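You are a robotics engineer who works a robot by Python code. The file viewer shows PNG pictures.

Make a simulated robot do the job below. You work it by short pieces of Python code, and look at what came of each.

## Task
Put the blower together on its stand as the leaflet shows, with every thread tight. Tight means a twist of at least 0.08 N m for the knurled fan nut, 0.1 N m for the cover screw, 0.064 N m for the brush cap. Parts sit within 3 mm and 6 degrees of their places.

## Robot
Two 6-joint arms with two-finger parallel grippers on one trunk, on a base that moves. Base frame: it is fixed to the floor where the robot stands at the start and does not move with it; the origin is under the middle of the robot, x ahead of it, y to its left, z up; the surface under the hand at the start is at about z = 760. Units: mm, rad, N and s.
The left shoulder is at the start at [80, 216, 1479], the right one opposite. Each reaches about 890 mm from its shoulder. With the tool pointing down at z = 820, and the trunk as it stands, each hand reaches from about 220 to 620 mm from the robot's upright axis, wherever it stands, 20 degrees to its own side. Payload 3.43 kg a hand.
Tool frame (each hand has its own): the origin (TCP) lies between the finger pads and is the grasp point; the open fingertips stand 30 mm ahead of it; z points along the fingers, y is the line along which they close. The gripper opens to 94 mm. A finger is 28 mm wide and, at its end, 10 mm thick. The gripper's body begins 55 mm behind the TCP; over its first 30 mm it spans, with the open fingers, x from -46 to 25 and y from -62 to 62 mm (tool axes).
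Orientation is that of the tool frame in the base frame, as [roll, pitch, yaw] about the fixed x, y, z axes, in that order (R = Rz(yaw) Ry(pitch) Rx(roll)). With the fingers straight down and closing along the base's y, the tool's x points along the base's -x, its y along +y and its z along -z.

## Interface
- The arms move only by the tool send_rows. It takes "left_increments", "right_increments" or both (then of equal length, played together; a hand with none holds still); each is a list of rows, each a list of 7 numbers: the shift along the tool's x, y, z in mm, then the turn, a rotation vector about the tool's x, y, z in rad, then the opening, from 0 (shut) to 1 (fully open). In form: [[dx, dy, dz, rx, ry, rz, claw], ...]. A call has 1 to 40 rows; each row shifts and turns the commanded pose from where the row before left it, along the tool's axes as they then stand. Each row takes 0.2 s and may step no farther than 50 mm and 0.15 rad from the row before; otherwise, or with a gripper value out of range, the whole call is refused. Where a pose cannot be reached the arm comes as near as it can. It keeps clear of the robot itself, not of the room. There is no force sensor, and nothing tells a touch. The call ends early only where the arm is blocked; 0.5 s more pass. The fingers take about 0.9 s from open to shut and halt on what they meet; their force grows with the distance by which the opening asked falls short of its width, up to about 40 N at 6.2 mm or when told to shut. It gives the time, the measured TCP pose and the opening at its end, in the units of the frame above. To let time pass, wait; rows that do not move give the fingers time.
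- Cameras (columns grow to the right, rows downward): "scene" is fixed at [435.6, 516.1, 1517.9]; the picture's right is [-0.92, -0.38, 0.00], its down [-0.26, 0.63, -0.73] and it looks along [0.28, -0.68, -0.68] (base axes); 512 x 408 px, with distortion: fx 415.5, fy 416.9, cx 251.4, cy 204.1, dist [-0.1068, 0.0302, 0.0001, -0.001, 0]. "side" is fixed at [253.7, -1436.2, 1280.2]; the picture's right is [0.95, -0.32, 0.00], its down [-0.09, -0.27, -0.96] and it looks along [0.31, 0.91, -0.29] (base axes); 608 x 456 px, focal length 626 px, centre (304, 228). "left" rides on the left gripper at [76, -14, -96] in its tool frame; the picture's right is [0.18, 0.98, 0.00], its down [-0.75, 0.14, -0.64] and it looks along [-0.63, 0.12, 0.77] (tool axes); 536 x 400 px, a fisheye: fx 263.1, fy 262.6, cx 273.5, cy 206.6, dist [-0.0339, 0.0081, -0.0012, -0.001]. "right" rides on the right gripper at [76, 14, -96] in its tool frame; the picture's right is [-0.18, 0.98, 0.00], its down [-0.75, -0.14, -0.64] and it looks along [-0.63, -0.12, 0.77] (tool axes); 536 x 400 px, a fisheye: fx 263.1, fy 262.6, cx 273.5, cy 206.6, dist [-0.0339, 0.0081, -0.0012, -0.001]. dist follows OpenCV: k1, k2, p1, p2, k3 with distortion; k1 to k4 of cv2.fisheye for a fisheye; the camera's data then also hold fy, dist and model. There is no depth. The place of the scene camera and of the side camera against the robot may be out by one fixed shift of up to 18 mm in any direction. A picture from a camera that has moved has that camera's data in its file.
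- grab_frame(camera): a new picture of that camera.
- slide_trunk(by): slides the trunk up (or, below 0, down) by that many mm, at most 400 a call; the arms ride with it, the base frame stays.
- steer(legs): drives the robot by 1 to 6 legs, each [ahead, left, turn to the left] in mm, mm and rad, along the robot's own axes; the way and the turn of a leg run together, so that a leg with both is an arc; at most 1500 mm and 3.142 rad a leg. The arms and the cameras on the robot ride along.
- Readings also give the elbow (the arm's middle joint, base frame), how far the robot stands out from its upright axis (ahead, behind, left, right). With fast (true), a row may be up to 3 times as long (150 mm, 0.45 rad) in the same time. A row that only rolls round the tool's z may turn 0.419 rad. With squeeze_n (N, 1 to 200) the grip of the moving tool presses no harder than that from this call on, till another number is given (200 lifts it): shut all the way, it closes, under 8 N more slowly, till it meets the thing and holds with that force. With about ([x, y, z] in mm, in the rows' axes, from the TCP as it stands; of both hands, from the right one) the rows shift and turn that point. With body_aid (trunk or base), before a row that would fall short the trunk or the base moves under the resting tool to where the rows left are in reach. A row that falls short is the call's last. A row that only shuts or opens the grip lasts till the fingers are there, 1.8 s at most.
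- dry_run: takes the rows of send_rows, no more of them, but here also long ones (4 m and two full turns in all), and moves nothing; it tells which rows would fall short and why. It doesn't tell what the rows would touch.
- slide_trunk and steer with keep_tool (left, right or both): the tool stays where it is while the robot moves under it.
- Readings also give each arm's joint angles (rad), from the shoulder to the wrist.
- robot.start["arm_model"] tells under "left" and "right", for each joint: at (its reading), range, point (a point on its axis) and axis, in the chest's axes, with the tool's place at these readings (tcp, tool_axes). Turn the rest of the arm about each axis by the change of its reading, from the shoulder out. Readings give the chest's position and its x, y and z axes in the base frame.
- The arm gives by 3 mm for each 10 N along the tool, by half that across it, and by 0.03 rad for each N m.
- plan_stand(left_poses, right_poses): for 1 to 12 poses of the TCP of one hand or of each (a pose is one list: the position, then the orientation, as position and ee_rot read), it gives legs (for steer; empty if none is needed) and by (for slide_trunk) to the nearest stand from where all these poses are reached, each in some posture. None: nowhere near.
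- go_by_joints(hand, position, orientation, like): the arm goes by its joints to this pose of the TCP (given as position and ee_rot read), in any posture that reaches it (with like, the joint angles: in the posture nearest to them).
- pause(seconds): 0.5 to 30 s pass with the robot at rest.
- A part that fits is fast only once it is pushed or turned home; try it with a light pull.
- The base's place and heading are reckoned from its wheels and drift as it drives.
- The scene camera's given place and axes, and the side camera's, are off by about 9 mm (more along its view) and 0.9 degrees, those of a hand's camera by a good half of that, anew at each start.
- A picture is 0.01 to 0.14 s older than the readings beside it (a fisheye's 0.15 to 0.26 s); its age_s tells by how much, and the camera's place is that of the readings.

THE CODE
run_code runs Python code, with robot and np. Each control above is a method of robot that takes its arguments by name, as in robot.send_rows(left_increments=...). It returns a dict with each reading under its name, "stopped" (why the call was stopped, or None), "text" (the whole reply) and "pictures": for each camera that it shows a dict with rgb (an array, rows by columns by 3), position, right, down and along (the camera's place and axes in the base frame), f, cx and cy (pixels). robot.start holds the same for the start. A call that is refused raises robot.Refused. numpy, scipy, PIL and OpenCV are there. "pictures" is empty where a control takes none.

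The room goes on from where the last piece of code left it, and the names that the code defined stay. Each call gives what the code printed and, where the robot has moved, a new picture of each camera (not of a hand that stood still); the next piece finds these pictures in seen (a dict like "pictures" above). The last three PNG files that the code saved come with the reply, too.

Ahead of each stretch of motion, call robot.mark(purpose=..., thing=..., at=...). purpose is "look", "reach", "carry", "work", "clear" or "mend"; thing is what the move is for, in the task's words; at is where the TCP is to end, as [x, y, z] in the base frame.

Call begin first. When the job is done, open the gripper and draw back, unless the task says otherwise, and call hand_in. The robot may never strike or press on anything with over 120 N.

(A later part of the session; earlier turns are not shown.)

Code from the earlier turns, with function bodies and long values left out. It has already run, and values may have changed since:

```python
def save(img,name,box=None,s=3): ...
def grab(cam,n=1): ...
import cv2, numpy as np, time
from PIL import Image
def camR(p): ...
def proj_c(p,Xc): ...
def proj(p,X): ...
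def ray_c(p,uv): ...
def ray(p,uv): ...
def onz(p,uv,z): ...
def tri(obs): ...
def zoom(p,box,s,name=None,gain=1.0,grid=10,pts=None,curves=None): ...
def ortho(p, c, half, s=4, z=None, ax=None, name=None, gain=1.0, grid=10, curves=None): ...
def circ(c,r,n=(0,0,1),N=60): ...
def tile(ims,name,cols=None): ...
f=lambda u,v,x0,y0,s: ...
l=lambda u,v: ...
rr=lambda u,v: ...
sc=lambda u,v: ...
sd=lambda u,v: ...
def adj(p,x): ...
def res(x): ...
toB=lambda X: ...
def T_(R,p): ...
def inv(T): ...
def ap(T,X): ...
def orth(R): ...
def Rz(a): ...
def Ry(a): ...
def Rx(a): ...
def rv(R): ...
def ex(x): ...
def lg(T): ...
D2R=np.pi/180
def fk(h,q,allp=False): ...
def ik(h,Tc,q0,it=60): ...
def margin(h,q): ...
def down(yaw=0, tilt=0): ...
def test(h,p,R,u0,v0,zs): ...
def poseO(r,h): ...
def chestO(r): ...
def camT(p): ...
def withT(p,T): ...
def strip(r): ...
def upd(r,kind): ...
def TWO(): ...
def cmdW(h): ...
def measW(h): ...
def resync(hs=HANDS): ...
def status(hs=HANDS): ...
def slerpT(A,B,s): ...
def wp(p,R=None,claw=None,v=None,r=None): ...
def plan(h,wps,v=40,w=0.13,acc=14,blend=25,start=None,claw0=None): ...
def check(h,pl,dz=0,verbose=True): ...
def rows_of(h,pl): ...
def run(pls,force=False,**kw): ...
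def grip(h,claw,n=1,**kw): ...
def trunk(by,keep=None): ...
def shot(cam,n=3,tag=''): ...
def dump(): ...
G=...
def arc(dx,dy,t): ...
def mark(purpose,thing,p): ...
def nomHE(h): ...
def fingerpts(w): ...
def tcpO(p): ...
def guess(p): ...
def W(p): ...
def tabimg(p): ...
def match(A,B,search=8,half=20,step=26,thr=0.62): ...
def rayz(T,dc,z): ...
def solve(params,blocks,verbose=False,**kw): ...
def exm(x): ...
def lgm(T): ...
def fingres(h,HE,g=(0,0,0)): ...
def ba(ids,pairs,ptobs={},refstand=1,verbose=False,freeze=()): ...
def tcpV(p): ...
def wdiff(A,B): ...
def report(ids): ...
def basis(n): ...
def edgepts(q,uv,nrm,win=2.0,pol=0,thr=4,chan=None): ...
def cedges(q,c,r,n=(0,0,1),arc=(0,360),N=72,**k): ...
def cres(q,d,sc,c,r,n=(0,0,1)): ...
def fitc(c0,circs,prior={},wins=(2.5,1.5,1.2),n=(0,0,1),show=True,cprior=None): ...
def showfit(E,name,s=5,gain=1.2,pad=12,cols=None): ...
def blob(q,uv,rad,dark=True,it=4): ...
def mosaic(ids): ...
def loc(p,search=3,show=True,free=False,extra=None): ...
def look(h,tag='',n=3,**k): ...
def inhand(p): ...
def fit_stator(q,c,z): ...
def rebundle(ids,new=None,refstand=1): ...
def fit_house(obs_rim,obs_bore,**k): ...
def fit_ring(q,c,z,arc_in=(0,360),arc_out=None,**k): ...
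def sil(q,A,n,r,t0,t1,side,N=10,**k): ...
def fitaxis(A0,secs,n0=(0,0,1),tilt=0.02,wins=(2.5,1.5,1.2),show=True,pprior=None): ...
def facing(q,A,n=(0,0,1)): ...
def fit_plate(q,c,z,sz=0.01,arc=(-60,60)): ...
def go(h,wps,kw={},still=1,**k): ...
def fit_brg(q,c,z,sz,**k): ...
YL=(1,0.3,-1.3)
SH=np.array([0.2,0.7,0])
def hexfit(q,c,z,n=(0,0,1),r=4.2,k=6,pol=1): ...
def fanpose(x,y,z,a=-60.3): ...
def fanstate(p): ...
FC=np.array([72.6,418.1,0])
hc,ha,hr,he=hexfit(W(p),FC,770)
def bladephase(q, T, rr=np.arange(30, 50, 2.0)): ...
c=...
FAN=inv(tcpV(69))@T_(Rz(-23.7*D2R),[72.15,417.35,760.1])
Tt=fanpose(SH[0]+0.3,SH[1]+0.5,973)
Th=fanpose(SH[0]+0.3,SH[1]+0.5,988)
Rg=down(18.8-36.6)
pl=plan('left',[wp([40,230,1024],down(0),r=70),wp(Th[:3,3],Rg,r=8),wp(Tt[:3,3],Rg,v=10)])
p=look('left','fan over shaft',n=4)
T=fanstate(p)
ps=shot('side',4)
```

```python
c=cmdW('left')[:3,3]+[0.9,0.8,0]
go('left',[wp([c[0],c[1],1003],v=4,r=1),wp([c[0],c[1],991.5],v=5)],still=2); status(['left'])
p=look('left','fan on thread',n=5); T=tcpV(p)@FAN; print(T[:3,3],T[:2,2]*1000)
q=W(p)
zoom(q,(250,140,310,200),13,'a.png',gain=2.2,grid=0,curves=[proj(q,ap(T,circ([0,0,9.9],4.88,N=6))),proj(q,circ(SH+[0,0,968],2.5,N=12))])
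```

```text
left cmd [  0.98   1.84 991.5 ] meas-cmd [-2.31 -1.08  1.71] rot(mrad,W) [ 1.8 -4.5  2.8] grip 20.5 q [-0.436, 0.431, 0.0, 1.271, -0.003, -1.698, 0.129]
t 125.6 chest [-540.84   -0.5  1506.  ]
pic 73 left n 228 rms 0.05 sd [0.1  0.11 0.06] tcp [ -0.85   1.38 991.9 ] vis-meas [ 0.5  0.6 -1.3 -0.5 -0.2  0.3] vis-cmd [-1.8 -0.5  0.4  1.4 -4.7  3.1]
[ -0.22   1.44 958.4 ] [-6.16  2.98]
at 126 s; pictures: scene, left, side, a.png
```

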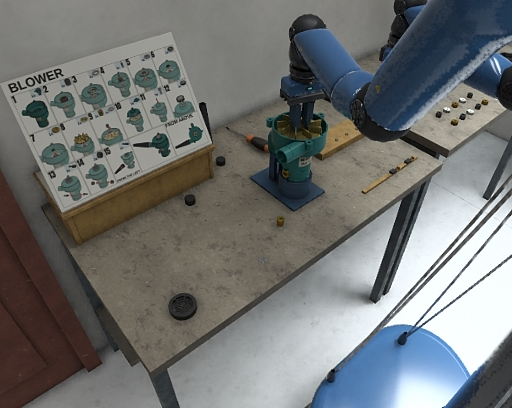

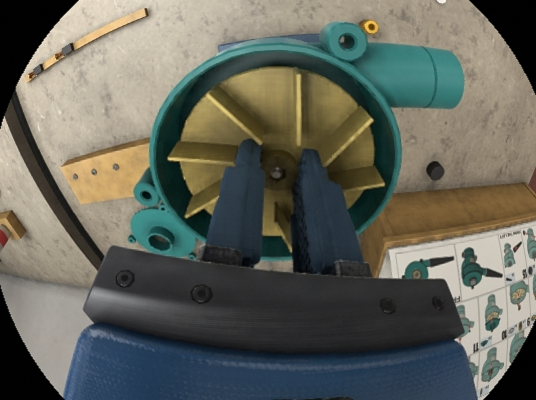

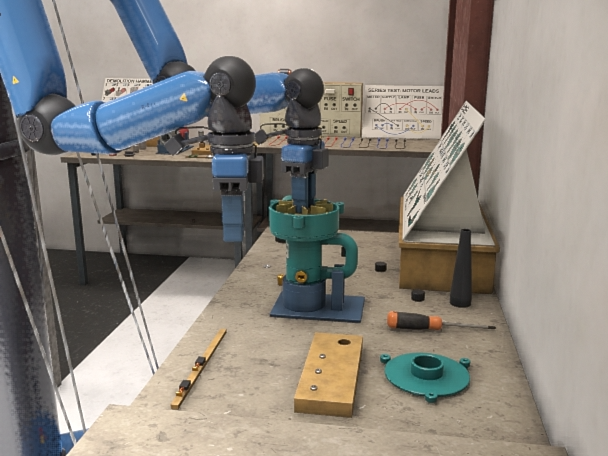

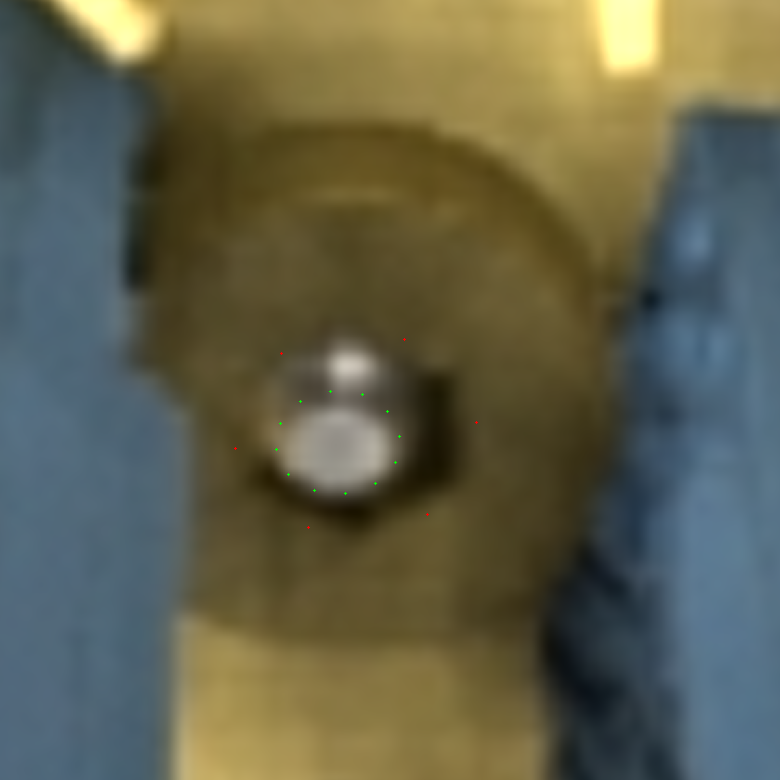

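```python
c=cmdW('left')[:3,3]+[0.45,-0.7,0]
go('left',[wp([c[0],c[1],990.5],v=2,r=0.4),wp([c[0],c[1],985.5],v=2)],still=2); status(['left'])
p=look('left','fan on hex',n=3); T=tcpV(p)@FAN; print(T[:3,3],T[:2,2]*1000,bladephase(W(p),T))
```

```text
left cmd [  1.43   1.14 985.5 ] meas-cmd [-2.96 -1.06  0.61] rot(mrad,W) [ 1.8 -4.5  2.8] grip 20.5 q [-0.436, 0.435, 0.0, 1.248, -0.003, -1.677, 0.131]
t 126.9 chest [-540.8    -0.58 1506.  ]
pic 74 left n 196 rms 0.05 sd [0.1  0.11 0.06] tcp [  0.04   0.05 986.38] vis-meas [ 1.6 -0.   0.3 -0.7 -1.   0.3] vis-cmd [-1.4 -1.1  0.9  1.2 -5.5  3.1]
[  0.7    0.11 952.89] [-6.95  3.18] 11.75
at 127 s; pictures: scene, left, side
```

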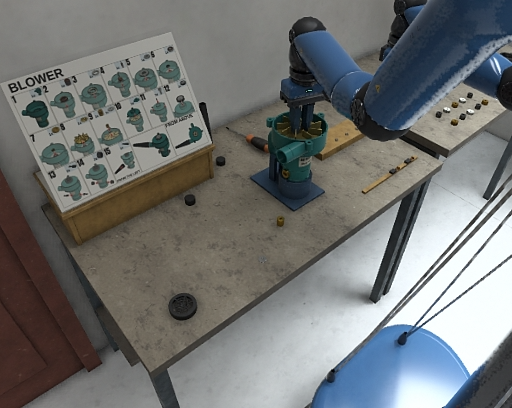

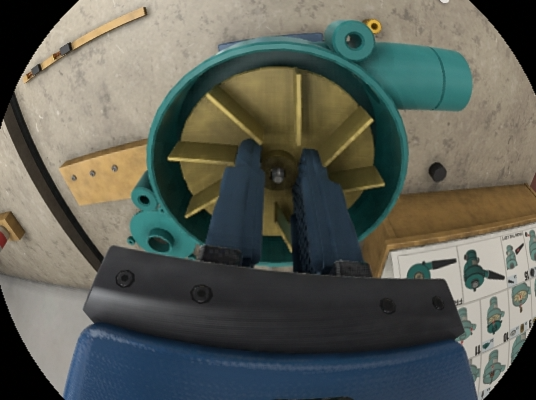

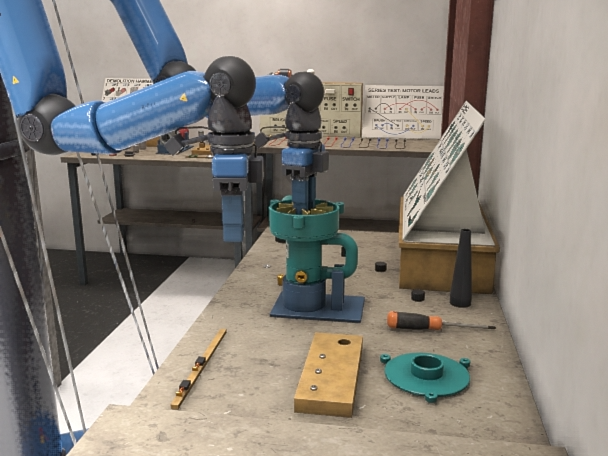

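```python
c=cmdW('left')[:3,3]+[-0.1,0.2,0]
go('left',[wp([c[0],c[1],976],v=3)],still=2); status(['left'])
p=look('left','fan seated',n=3); T=tcpV(p)@FAN; print(T[:3,3],T[:2,2]*1000,bladephase(W(p),T))
q=W(p)
a=zoom(q,(250,140,310,210),11,gain=2.2,grid=0,curves=[proj(q,circ(SH+[0,0,968],2.5,N=12))])
WH=(-1,-1,2)
Cw,cw,E=fitc([-124.5,227.5],{'out':dict(z=761.5,r=9,obs=[(i,(0,360),-1) for i in (12,15,21,32,36,42)]),'in':dict(z=761.5,r=3.3,obs=[(i,(0,360),1) for i in (12,15,21)])},wins=(2.5,1.2))
b=ortho(W(15),Cw+[0,0,761.5],14,s=22,gain=0.9,grid=2); c=ortho(W(49),Cw+[0,0,761.5],14,s=22,gain=1.2,grid=2,ax=facing(W(49),Cw+[0,0,761]))
tile([a,b,c],'a.png')
```

```text
left cmd [  1.33   1.34 976.  ] meas-cmd [-1.59 -2.41  3.81] rot(mrad,W) [ 1.2 -6.4  2.8] grip 20.5 q [-0.436, 0.438, 0.0, 1.218, -0.003, -1.653, 0.131]
t 128.2 chest [-541.91   -1.05 1506.9 ]
pic 75 left n 176 rms 0.05 sd [0.1  0.12 0.06] tcp [  0.1    0.18 979.75] vis-meas [ 0.4  1.2 -0.1 -0.2 -0.9  0.5] vis-cmd [-1.2 -1.2  3.8  1.  -7.3  3.3]
[  0.82   0.23 946.26] [-8.75  3.36] 12.0
centre [-124.09  228.28    0.  ] sd [0.02 0.02]
   out z,r [762.1    9.53] sd [0.06 0.01] [(12, 72, 0.1), (15, 72, 0.12), (21, 72, 0.12), (32, 72, 0.11), (36, 72, 0.14), (42, 72, 0.07)]
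   in z,r [762.28   3.63] sd [0.1  0.02] [(12, 72, 0.07), (15, 72, 0.05), (21, 72, 0.17)]
at 128 s; pictures: scene, left, side, a.png
```

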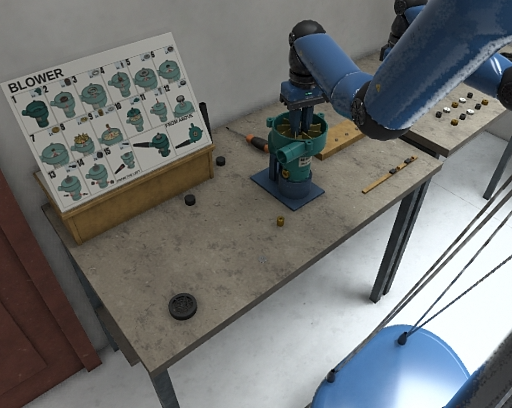

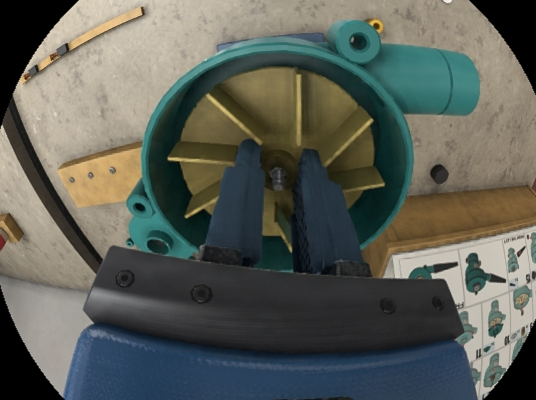

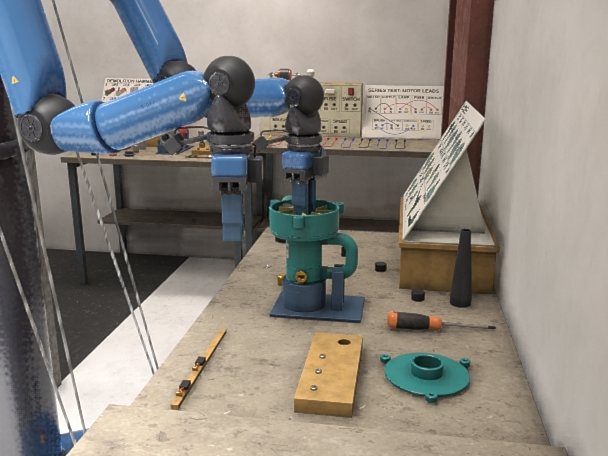

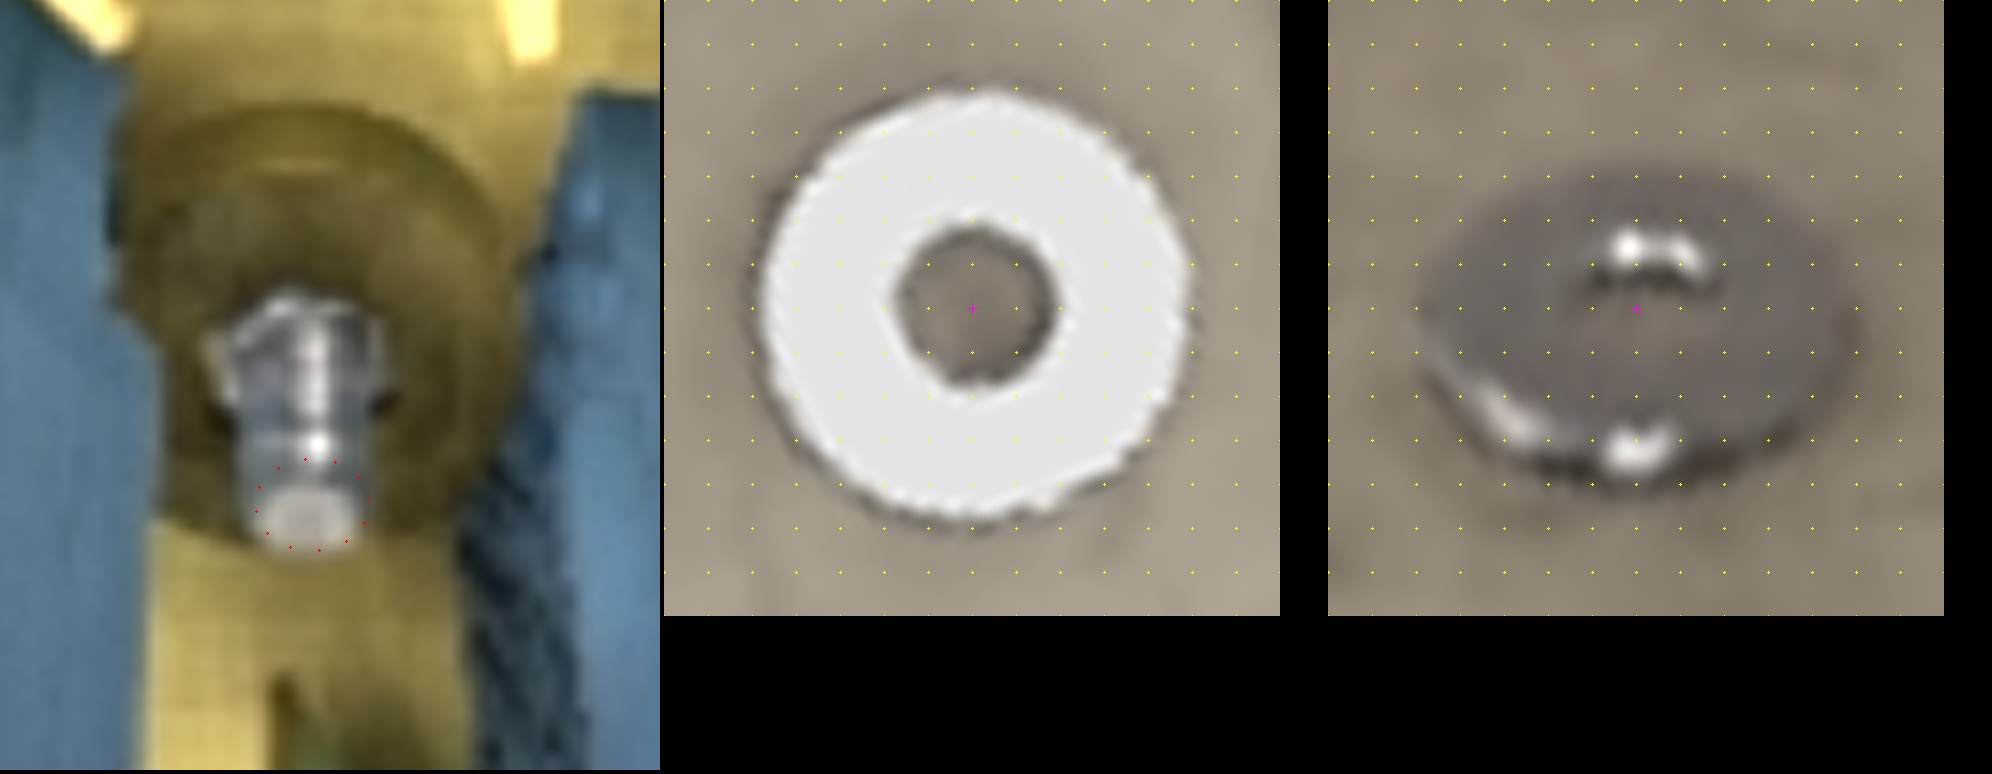

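```python
mark('clear','fan',[0,1,1020])
c=cmdW('left')[:3,3]
pl=[(T_(Rg,c+[0,0,2]),0.255),(T_(Rg,c+[0,0,3.5]),0.255),(T_(Rg,c+[0,0,3.5]),0.255)]
pl+=plan('left',[wp(c+[0,0,12],v=5,claw=0.255,r=2),wp(c+[0,0,22],v=9,claw=0.22,r=3),wp(c+[0,0,40],claw=0.22,v=20)],start=pl[-1][0],claw0=0.255)
run({'left':pl+pl[-1:]}); p=look('left','fan left',n=4); fan_after=p
print('blade phase',bladephase(W(p),T_(np.eye(3),[0.4,0.5,946.3])), 'expected',(12-60.2+20)%40-20)
mark('reach','washer',[-124.1,228.3,790.3])
pl=plan('left',[wp([-90,170,1018],down(-8),0.3,r=50),wp([-123.2,229.2,850],down(0),0.3,r=20),wp([-123.2,229.2,803],down(0),0.3,v=20)])
check('left',pl); run({'left':pl+pl[-1:]*2})
p=look('left','pre washer',n=4)
Cw,cw,E=fitc([-124.1,228.3],{'out':dict(z=762,r=9.5,sz=.2,obs=[(p['id'],(-90,90),0)]+[(i,(0,360),-1) for i in (12,15,21)])},wins=(1.5,1.2))
```

```text
pic 76 left n 314 rms 0.06 sd [0.09 0.1  0.05] tcp [  -0.17    0.25 1016.54] vis-meas [ 0.5 -0.3 -0.6 -1.7 -0.  -1.4] vis-cmd [-1.5 -1.1  0.5 -5.5 -1.7  3.3]
blade phase -8.5 expected -8.200000000000003
left rows 15 worst margin,joint,row (np.float64(0.101), 5, 5) err 0.0 end q [ 0.04  0.03  0.    1.21 -0.   -1.24 -0.04]
pic 77 left n 149 rms 0.04 sd [0.06 0.07 0.04] tcp [-124.57  227.61  803.16] vis-meas [-1.5 -1.4  1.1  2.3 -1.3 -1.2] vis-cmd [-1.4 -1.6  0.2  2.3  2.1 -4. ]
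centre [-124.12  228.34    0.  ] sd [0.03 0.02]
   out z,r [762.3    9.57] sd [0.08 0.02] [(77, 36, 0.23), (12, 72, 0.07), (15, 72, 0.09), (21, 72, 0.13)]
at 134 s; pictures: scene, left, side
```

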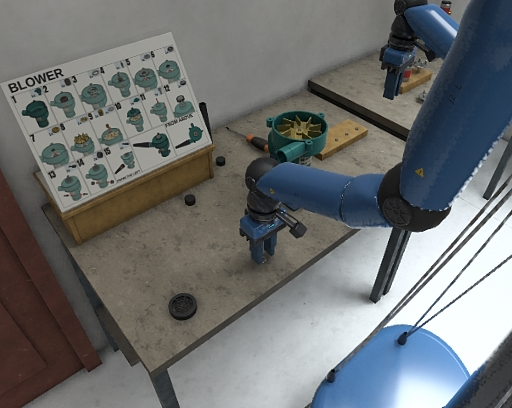

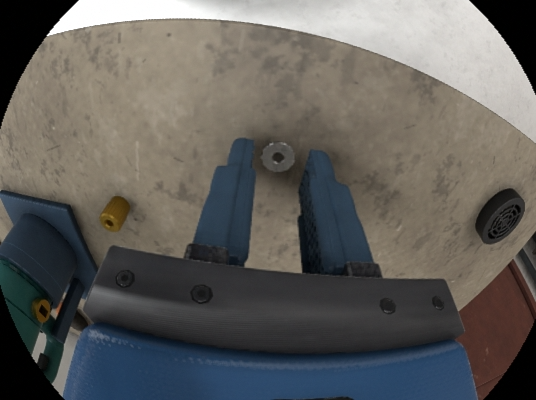

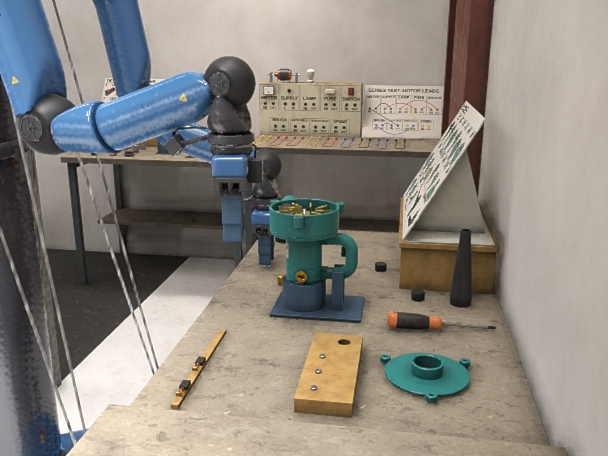

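```python
go('left',[wp([-122.8,229.8,789.5],claw=0.27,v=6)],still=0)
grip('left',0.0,squeeze_n=12); status(['left'])
p=look('left','washer held',n=4)
def fit_w(q,c,z,sz): return fitc(c,{'out':dict(z=z,r=9.5,sz=sz,sr=.1,obs=[(q,[(-60,60),(120,240)],0)]),'in':dict(z=z,r=3.6,sz=sz,sr=.1,obs=[(q,(0,360),0)])},wins=(1.5,1.2))
Cw,cw,E=fit_w(W(p),[-124.1,228.3],762.1,.01)
WA=inv(tcpV(p))@T_(np.eye(3),Cw+[0,0,760.1]); print(WA[:3,3]); w0=p
go('left',[wp([-122,229,815],v=14)],still=2); status(['left'])
p=look('left','washer lifted',n=4)
tile([zoom(W(j),(250,140,310,195),12,gain=1.8,grid=0,curves=[proj(W(j),ap(tcpV(j)@WA,circ([0,0,2],r,N=30))) for r in (9.5,3.6)]) for j in (w0,p)],'a.png')
```

```text
left cmd [-122.8  229.8  789.5] meas-cmd [-1.65 -1.24  0.08] rot(mrad,W) [-0.1  5.4 -2.9] grip 19.1 q [0.044, 0.049, 0.0, 1.147, -0.002, -1.201, -0.045]
t 136.0 chest [-541.02   -0.36 1505.8 ]
pic 78 left n 139 rms 0.04 sd [0.06 0.07 0.04] tcp [-124.24  228.59  790.28] vis-meas [ 0.2  0.   0.7  2.  -1.6 -1.1] vis-cmd [-1.4 -1.2  0.8  1.9  3.9 -3.9]
centre [-123.34  228.77    0.  ] sd [0.02 0.02]
   out z,r [762.1    9.94] sd [0.01 0.03] [(78, 40, 0.23)]
   in z,r [762.1   3.3] sd [0.01 0.02] [(78, 72, 0.13)]
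[-1.02  0.14 30.18]
left cmd [-122.  229.  815.] meas-cmd [-1.89 -2.15 -0.32] rot(mrad,W) [-0.1  5.4 -2.9] grip 19.1 q [0.038, 0.016, 0.0, 1.272, -0.003, -1.292, -0.04]
t 137.1 chest [-540.67   -0.4  1505.8 ]
pic 79 left n 167 rms 0.04 sd [0.06 0.07 0.03] tcp [-123.68  226.99  815.33] vis-meas [ 0.2  0.1  0.7  2.2 -1.5 -1.3] vis-cmd [-1.7 -2.   0.3  2.1  3.9 -4.2]
at 137 s; pictures: scene, left, side, a.png
```

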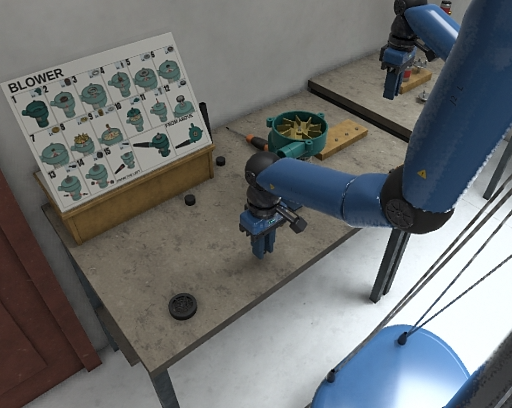

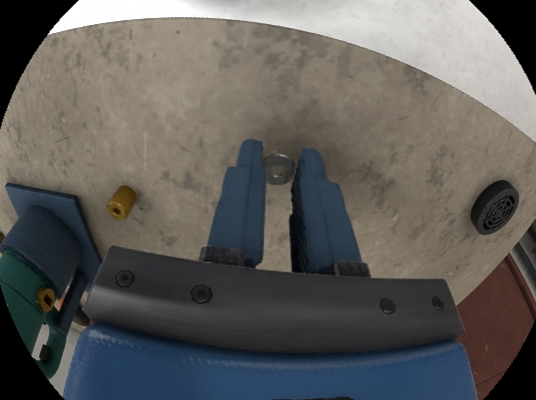

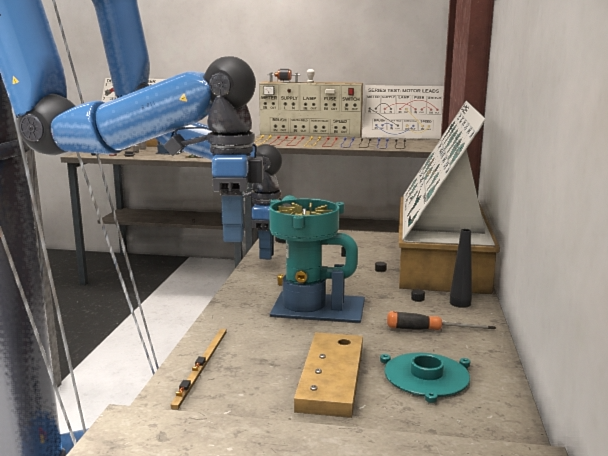

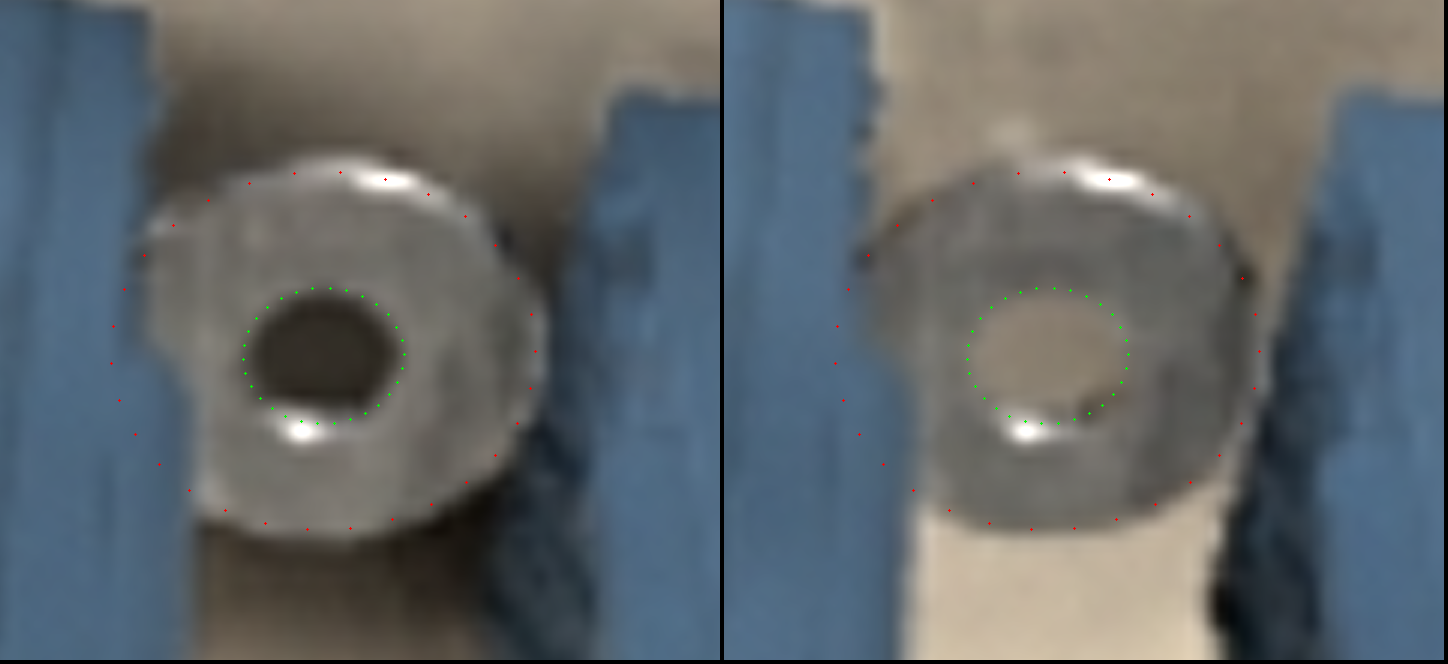

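```python
i=76
Cf,cf,E=fitc([0.4,0.5],{'disc':dict(z=948.6,r=54.8,sz=.1,sr=.1,obs=[(i,(60,290),-1,(1,0,-1))]),'hub':dict(z=956.2,r=10.8,sz=.1,sr=.1,obs=[(i,(60,280),-1)])},wins=(2,1.2))
SH=np.array([Cf[0],Cf[1],0])
mark('carry','washer',[0,0.5,986.6])
Rg=down(-18); t0=np.array([SH[0]+1.0,SH[1]+0.9,972.5])-Rg@WA[:3,3]
pl=plan('left',[wp([-110,205,960],r=50),wp([-70,130,1016],down(-10),r=40),wp([t0[0],t0[1],1016],Rg,r=8),wp(t0,v=8)],v=32)
check('left',pl); run({'left':pl+pl[-1:]*2}); status(['left'])
p=look('left','washer over tip',n=5); print(ap(tcpV(p)@WA,[0,0,0]))
def wview(j,s=13): 
    q=W(j); return zoom(q,(250,135,310,195),s,gain=1.8,grid=0,curves=[proj(q,ap(tcpV(j)@WA,circ([0,0,2],3.5,N=30))),proj(q,circ(SH+[0,0,968.3],2.5,N=20)),proj(q,circ(SH+[0,0,956.2],10.8,N=40))])
tile([wview(76),wview(p)],'a.png')
```

```text
centre [0.09 0.22 0.  ] sd [0.06 0.03]
   disc z,r [948.69  54.82] sd [0.09 0.04] [(76, 39, 0.18)]
   hub z,r [956.12  10.87] sd [0.09 0.04] [(76, 44, 0.12)]
left rows 16 worst margin,joint,row (np.float64(0.12), 5, 8) err 0.0 end q [-0.43  0.44  0.    1.29 -0.   -1.73  0.12]
left cmd [   0.07    1.3  1002.68] meas-cmd [-1.26 -1.48 -0.87] rot(mrad,W) [ 3.   2.4 -1.7] grip 19.1 q [-0.436, 0.44, 0.0, 1.29, -0.003, -1.733, 0.122]
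t 140.8 chest [-540.66   -0.63 1505.8 ]
pic 80 left n 291 rms 0.06 sd [0.09 0.1  0.05] tcp [  -0.38    0.57 1002.93] vis-meas [ 0.8  0.7  1.1  2.  -0.7 -0.4] vis-cmd [-0.5 -0.7  0.2  5.   1.7 -2.1]
[  0.58   0.54 972.75]
at 141 s; pictures: scene, left, side, a.png
```

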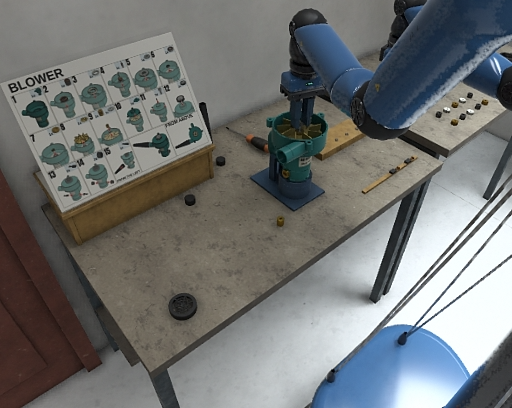

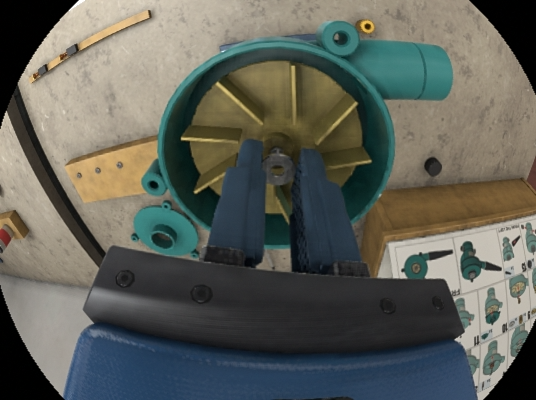

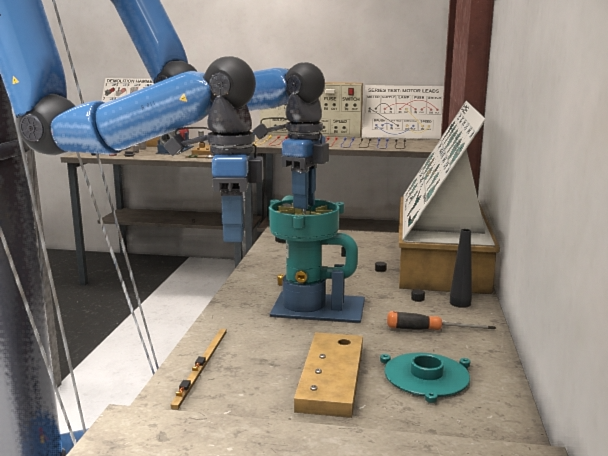

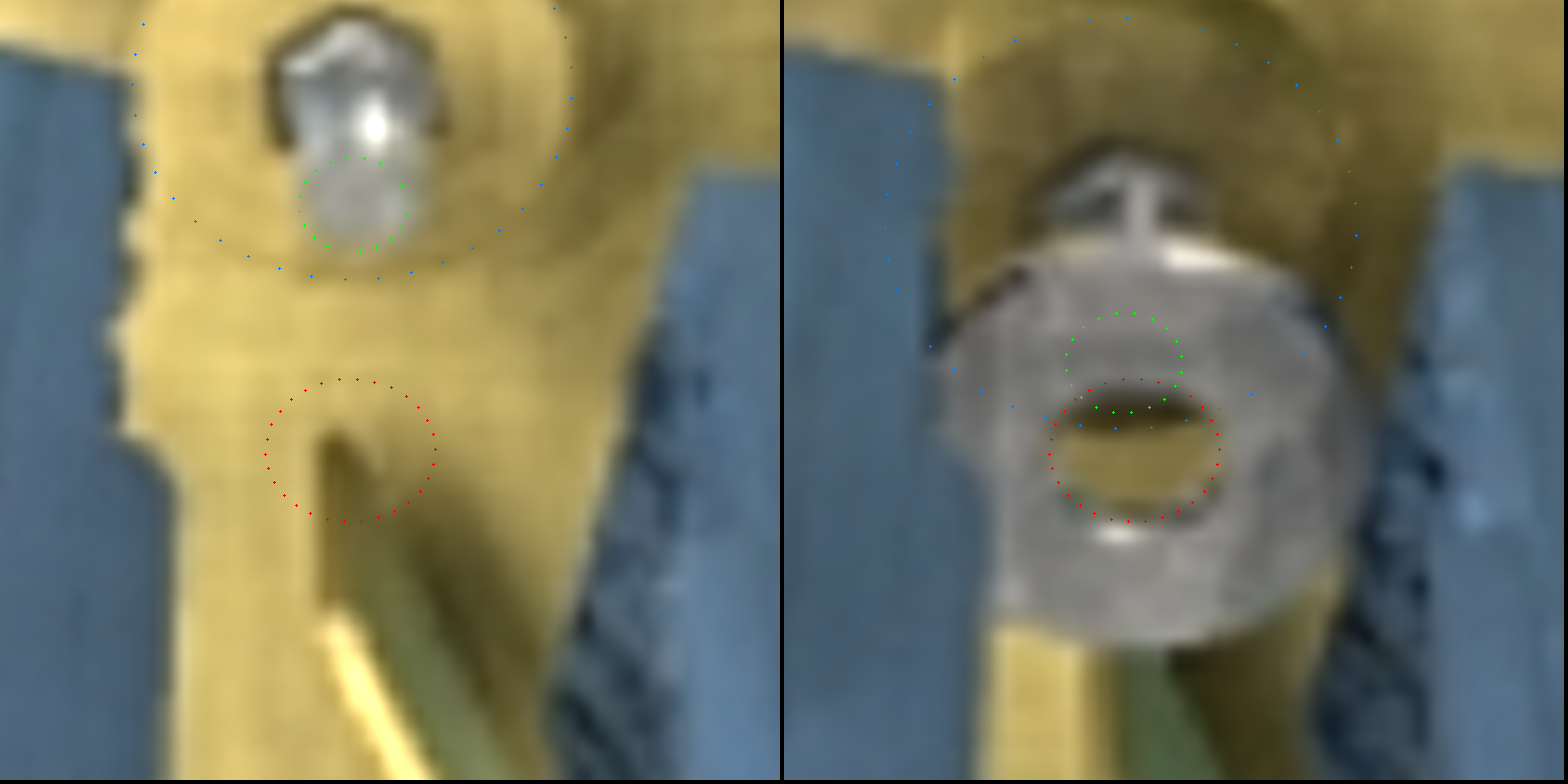

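```python
SH=np.array([0.15,0.42,0])
c=cmdW('left')[:3,3]+[-0.3,-0.1,0]
go('left',[wp([c[0],c[1],1001],v=2,r=.5),wp([c[0],c[1],995.5],v=2)],still=2); status(['left'])
p=look('left','washer on tip',n=4); print(ap(tcpV(p)@WA,[0,0,0]))
Image.fromarray(wview(p)).save('a.png')
```

```text
left cmd [ -0.23   1.2  995.5 ] meas-cmd [-1.44 -1.75  0.51] rot(mrad,W) [ 3.   2.4 -1.7] grip 19.1 q [-0.438, 0.438, 0.0, 1.271, -0.003, -1.712, 0.124]
t 142.1 chest [-540.71   -0.54 1505.8 ]
pic 81 left n 242 rms 0.06 sd [0.09 0.11 0.06] tcp [ -0.66   0.02 995.59] vis-meas [ 1.   0.6 -0.4  1.5 -1.5  0.2] vis-cmd [-0.4 -1.2  0.1  4.5  0.9 -1.5]
[  0.32  -0.03 965.41]
at 142 s; pictures: scene, left, side, a.png
```

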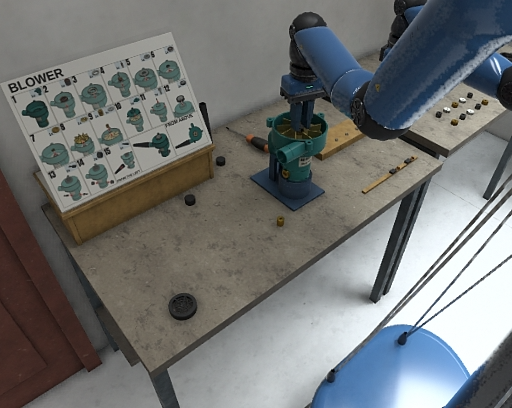

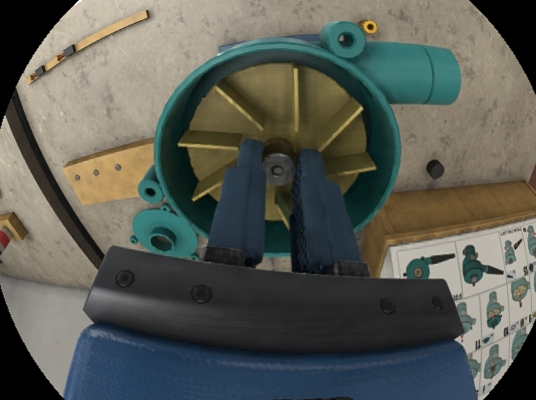

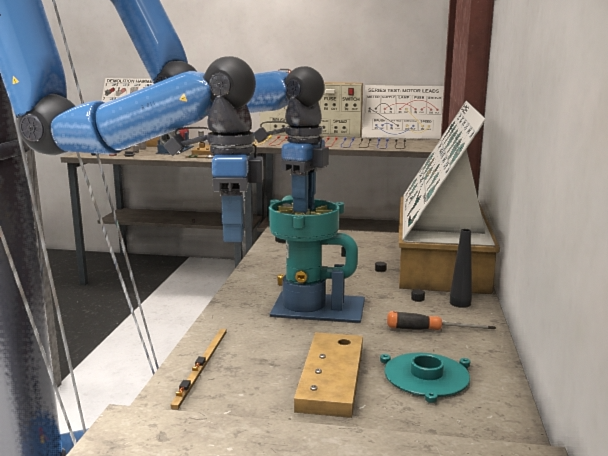

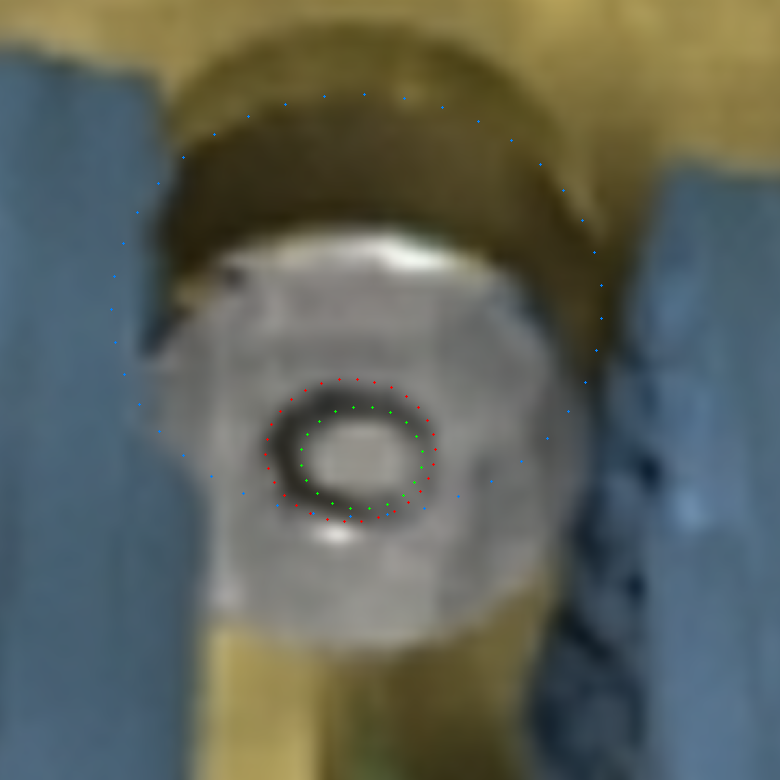

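```python
c=cmdW('left')[:3,3]+[0,0.35,0]
pl=plan('left',[wp([c[0],c[1],986.6],v=4)]); pl+=[(pl[-1][0],0.0),(pl[-1][0],0.245),(pl[-1][0],0.245),(pl[-1][0],0.245)]
run({'left':pl}); status(['left'])
p=look('left','washer released',n=4); a=wview(p,10)
Cn,cn,E=fitc([-68.5,118.5],{'hole':dict(z=783,r=3,obs=[(i,(0,360),1) for i in (21,12,15,76,80,79)]),'top':dict(z=783,r=7.5,obs=[(21,(100,300),0),(76,(0,360),0),(80,(0,360),0)])},wins=(3,1.5,1.2))
A,n,E=fitaxis(Cn+[0,0,770],{'b':dict(r=8,t0=-7,t1=9,obs=[(i,(1,-1),-1,YL) for i in (79,77,15,47,57)])},tilt=0.001,wins=(2,1.2))
tile([a]+[ortho(W(i),Cn+[0,0,772],(14,18),s=16,gain=1.3,grid=2,ax=facing(W(i),Cn+[0,0,772])) for i in (77,47)],'a.png')
```

```text
left cmd [ -0.23   1.55 986.6 ] meas-cmd [-1.41 -1.08  0.41] rot(mrad,W) [ 3.   2.4 -1.7] grip 23.0 q [-0.436, 0.436, 0.0, 1.244, -0.003, -1.684, 0.122]
t 144.0 chest [-540.84   -0.5  1505.8 ]
pic 82 left n 204 rms 0.05 sd [0.1  0.12 0.06] tcp [ -0.69   0.56 986.64] vis-meas [ 0.9  0.1 -0.4  1.5 -1.2  0.2] vis-cmd [-0.5 -1.   0.   4.6  1.2 -1.5]
centre [-68.15 117.66   0.  ] sd [0.02 0.02]
   hole z,r [781.26   3.49] sd [0.04 0.02] [(21, 72, 0.23), (12, 72, 0.15), (15, 72, 0.25), (76, 72, 0.29), (80, 72, 0.3), (79, 72, 0.28)]
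   top z,r [782.25   3.96] sd [0.1  0.03] [(21, 40, 0.15), (76, 72, 0.08), (80, 72, 0.09)]
axis [-68.07 117.64 770.  ] tilt mrad [0.01 0.09] sd [0.06 0.06 0.99 0.99]
   b r [8.75] [(79, 10, 0.07), (79, 10, 0.02), (77, 10, 0.1), (77, 10, 0.08), (15, 10, 0.03), (15, 10, -0.03), (47, 10, -0.25), (47, 10, -0.3)]
at 144 s; pictures: scene, left, side, a.png
```

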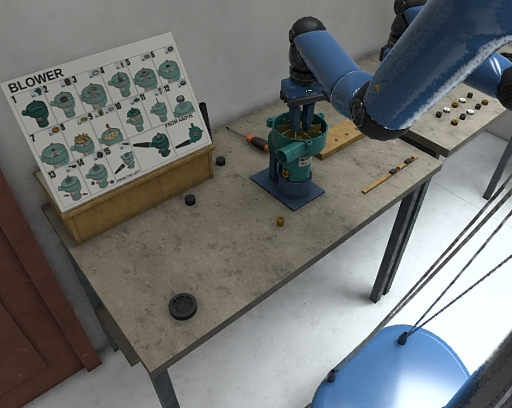

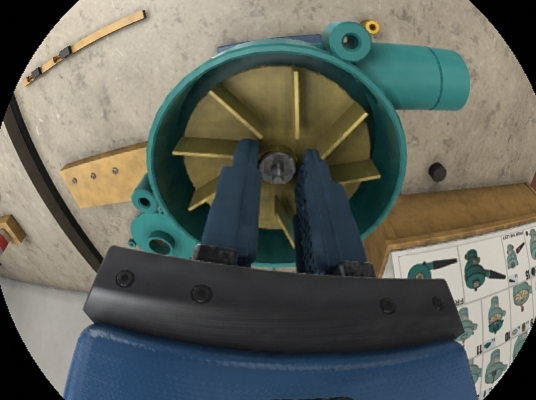

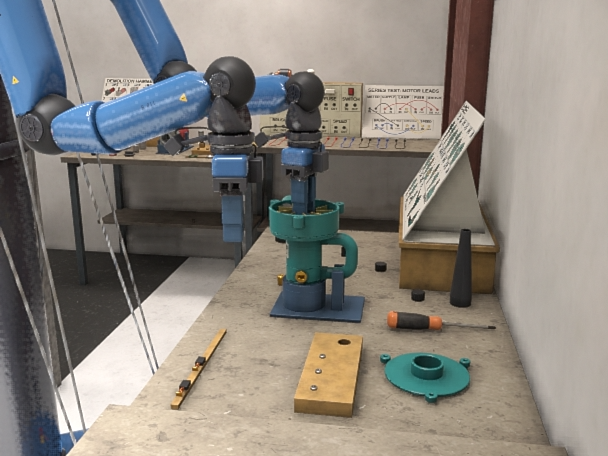

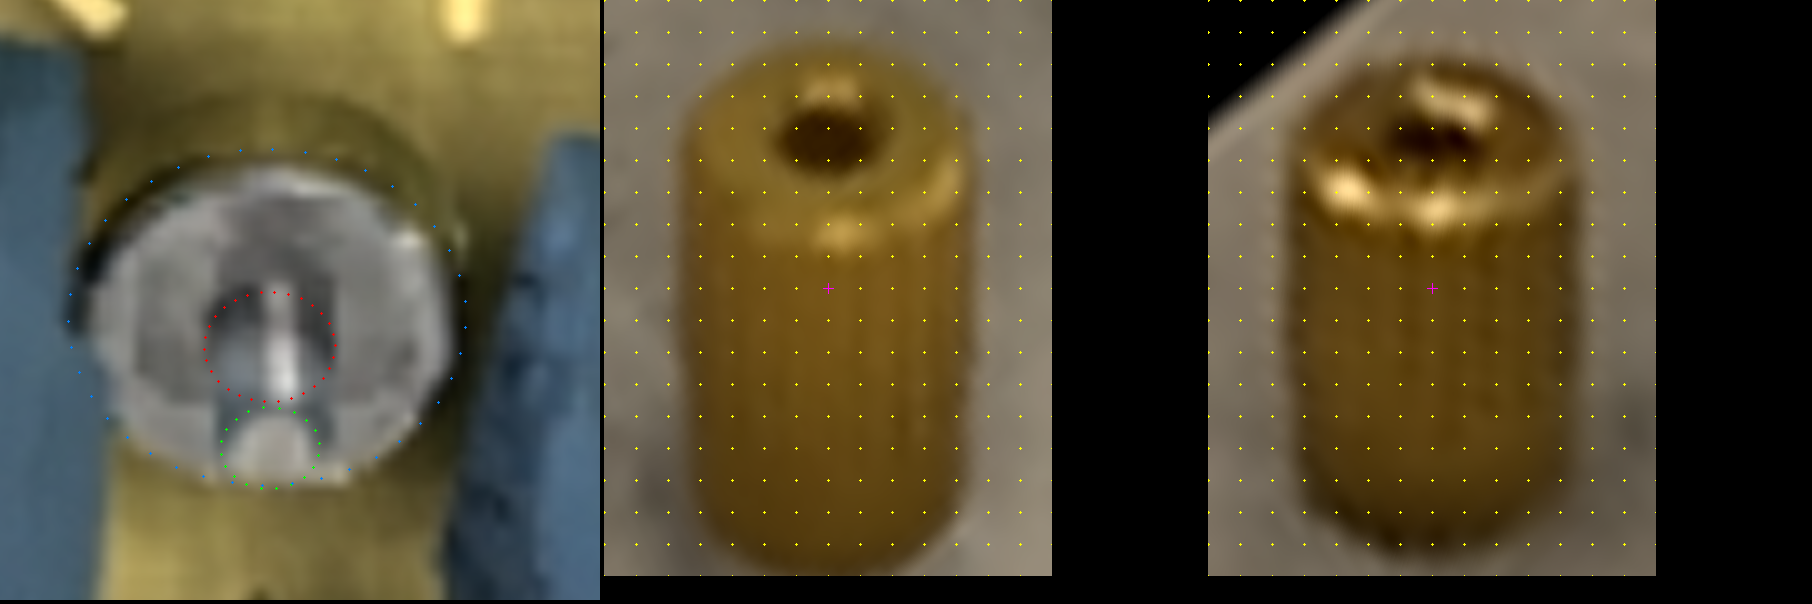

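```python
TL=(1,-1,0)
A,n,E=fitaxis([-45,80,953],{'a':dict(r=17,t0=-12,t1=8,obs=[(i,(1,-1),1,TL) for i in (10,17,19,76,0)]),'b':dict(r=16,t0=18,t1=34,obs=[(i,(1,-1),1,TL) for i in (10,17,19,76,0,21,36)])},n0=(0,1,0),tilt=0.02,wins=(4,2,1.2))
OUT=(A,n)
ims=[ortho(W(17),[A[0],85,A[2]],(50,28),s=9,gain=1.2,grid=10)]
for i in (21,6): ims.append(ortho(W(i),[A[0],118,A[2]],(28,28),s=9,gain=1.5,ax=(np.array([-1.,0,0]),np.array([0,0,-1.])),grid=10))
tile(ims,'a.png')
lib10 = r'''
def boxpts(x,y,z,st=8):
    g=[np.linspace(a,b,max(2,int((b-a)/st)+1)) for a,b in (x,y,z)]; P=np.stack(np.meshgrid(*g,indexing='ij'),-1).reshape(-1,3)
    m=sum(((P[:,i]==g[i][0])|(P[:,i]==g[i][-1])) for i in range(3))>0; return P[m]
def handpts(h,w):
    s=-1 if h=='left' else 1; P=[]
    for k in (-1,1):
        P+=[boxpts((-14,14),sorted((k*w/2,k*(w/2+10))),(2,30),5),boxpts((-16.5,16.5),sorted((k*w/2,k*(w/2+15))),(-55,2),6)]
    P+=[boxpts((-25,25),(-62,62),(-105,-55)),boxpts((-46,-25),(-35,35),(-100,-62)),boxpts((68,102),(s*14-18,s*14+18),(-125,-84))]
    P+=[circ([0,0,z],36,N=24) for z in range(-180,-100,10)]+[circ([0,0,-205+42*np.sin(a)],42*np.cos(a),N=24) for a in np.linspace(-1.3,1.3,9)]
    return np.vstack(P)
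def d_cyl(P,c,n,r,t0,t1):
    d=P-np.array(c,float); n=np.array(n,float); t=d@n; rad=np.linalg.norm(d-t[:,None]*n,axis=1)-r; ax=np.maximum(t0-t,t-t1)
    return np.where((rad>0)&(ax>0),np.hypot(rad,ax),np.maximum(rad,ax))
def d_box(P,lo,hi):
    d=np.maximum(np.array(lo)-P,P-np.array(hi)); return np.linalg.norm(np.maximum(d,0),axis=1)+np.minimum(d.max(1),0)
OBST={'bench':lambda P:d_box(P,(-212,-1500,700),(420,575,760.1)),
 'volute':lambda P:np.maximum(d_cyl(P,(0.3,0.4,0),(0,0,1),68,922,972),-d_cyl(P,(0.3,0.4,0),(0,0,1),64,931,2000)),
 'bosses':lambda P:np.min([d_cyl(P,(x,y,0),(0,0,1),9,948,972) for x,y in ((-65,39),(66.3,38),(-0.8,-75.6))],0),
 'outlet':lambda P:d_cyl(P,(-45,0,953),(0,1,0),18,48,120),
 'barrel':lambda P:d_cyl(P,(0.3,0.4,0),(0,0,1),34,760,925),
 'stand':lambda P:np.min([d_cyl(P,(0.3,0.4,0),(0,0,1),42,760,824),d_box(P,(-60,-58,760),(115,60,767)),d_box(P,(55,-25,760),(82,25,860)),d_box(P,(30,-12,830),(108,12,925))],0),
 'leaflet':lambda P:np.minimum(d_box(P,(180,110,760),(400,570,865)),np.maximum(d_box(P,(190,110,860),(400,570,1150)),(P[:,2]-865)*0.55-(P[:,0]-190)*0.835)),
 'wall':lambda P:405-P[:,0],
 'block':lambda P:d_box(P,(42,-385,760),(122,-160,784))}
def clear(h,pl,skip=(),show=True,sub=2):
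    out={}
    for j,(T,c) in enumerate(pl):
        for Tk in ([T] if j==0 else [slerpT(pl[j-1][0],T,(k+1)/sub) for k in range(sub)]):
            P=ap(Tk,handpts(h,94*c))
            for k,f in OBST.items():
                if k in skip: continue
                d=f(P).min()
                if d<out.get(k,(40,))[0]: out[k]=(round(float(d),1),j)
    if show: print(h,'clearance',out)
    return out
'''
open('lib10.py','w').write(lib10); exec(lib10)
Rn=down(-20,15); tg=np.array([-68.1,117.65,776.5])-Rn@[0,0,24.3]; bk=np.array([-np.cos(20*D2R),np.sin(20*D2R),0])
pl=plan('left',[wp([-0.2,1.5,1020],claw=0.24,r=20),wp([-110,110,1020],down(-20,8),0.3,r=45),wp(tg+bk*55+[0,10,60],Rn,0.32,r=40),wp(tg+bk*16+[0,0,18],Rn,0.32)])
check('left',pl); clear('left',pl[3:]); clear('left',[(T_(Rn,tg),0.3)])
```

```text
axis [-45.67  80.   953.25] tilt mrad [ 6.66 25.67] sd [ 0.07  0.26  3.49 12.06]
   a r [16.67] [(10, 7, 0.81), (10, 10, 0.2), (17, 10, 0.0), (19, 10, -0.23), (76, 10, 0.07), (0, 10, 0.63), (0, 9, -0.8)]
   b r [16.64] [(10, 6, 0.25), (17, 6, -0.25), (19, 6, 0.09), (76, 6, 0.15), (76, 2, 0.08), (0, 2, 1.15), (0, 6, 0.15), (21, 4, 0.16), (36, 6, -0.34)]
left rows 14 worst margin,joint,row (np.float64(0.182), 5, 4) err 0.0 end q [-0.22 -0.    0.    1.28  0.04 -1.02 -0.15]
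left clearance {'volute': (17.3, 0), 'bosses': (17.2, 1), 'outlet': (18.4, 0), 'bench': (25.3, 10)}
left clearance {'bench': (7.3, 0), 'outlet': (13.5, 0), 'stand': (30.9, 0)}
at 144 s; pictures: none, as the robot has not moved
```

```python
mark('reach','knurled fan nut',tg)
run({'left':pl+pl[-1:]}); p=look('left','pre nut')
e=(tcpV(p)[:3,3]-cmdW('left')[:3,3])*[1,1,0]
go('left',[wp(tg-e+bk*4+[0,0,3],r=3,v=12),wp(tg-e,claw=0.29,v=6)],still=0)
grip('left',0.0,squeeze_n=30); status(['left'])
p=look('left','nut held',n=4); i=p['id']
C,cc,E=fitc([-68.1,117.65],{'hole':dict(z=781.26,r=3.49,sz=.01,sr=.1,obs=[(i,(0,360),1)])},wins=(2.5,1.2))
NUT=inv(tcpV(p))@T_(np.eye(3),C+[0,0,760.1]); print(ap(NUT,[0,0,16.4]))
def nview(j,s=11): 
    q=W(j); T=tcpV(j)@NUT; return zoom(q,(245,115,315,205),s,gain=2,grid=0,curves=[proj(q,ap(T,circ([0,0,21.2],3.5,N=20))),proj(q,ap(T,circ([0,0,21.4],8.7,N=30))),proj(q,ap(T,circ([0,0,0.5],8.7,N=30))),proj(q,circ(SH+[0,0,968.3],2.5,N=14)),proj(q,circ(SH+[0,0,958.3],9.7,N=30))])
Image.fromarray(nview(p)).save('a.png')
```

```text
pic 83 left n 312 rms 0.07 sd [0.04 0.04 0.03] tcp [-90.5  124.01 817.83] vis-meas [ 1.2  0.3 -0.   1.4  0.   0.3] vis-cmd [-1.5 -1.3 -0.1  1.4 -3.2 -1.1]
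left cmd [-72.56 121.07 799.97] meas-cmd [-1.65  0.17 -0.99] rot(mrad,W) [-0.6  1.3 -1. ] grip 16.2 q [-0.22, 0.068, 0.0, 1.133, 0.04, -0.942, -0.147]
t 149.5 chest [-540.89   -0.41 1505.7 ]
pic 84 left n 259 rms 0.07 sd [0.04 0.04 0.03] tcp [-73.85 120.09 800.51] vis-meas [ 0.4 -1.1  1.5  1.6 -2.3  0.1] vis-cmd [-1.3 -1.   0.5  1.  -1.  -0.9]
centre [-67.26 118.01   0.  ] sd [0.04 0.04]
   hole z,r [781.26   3.24] sd [0.01 0.03] [(84, 58, 0.2)]
[-0.43  0.27 24.97]
at 150 s; pictures: scene, left, side, a.png
```

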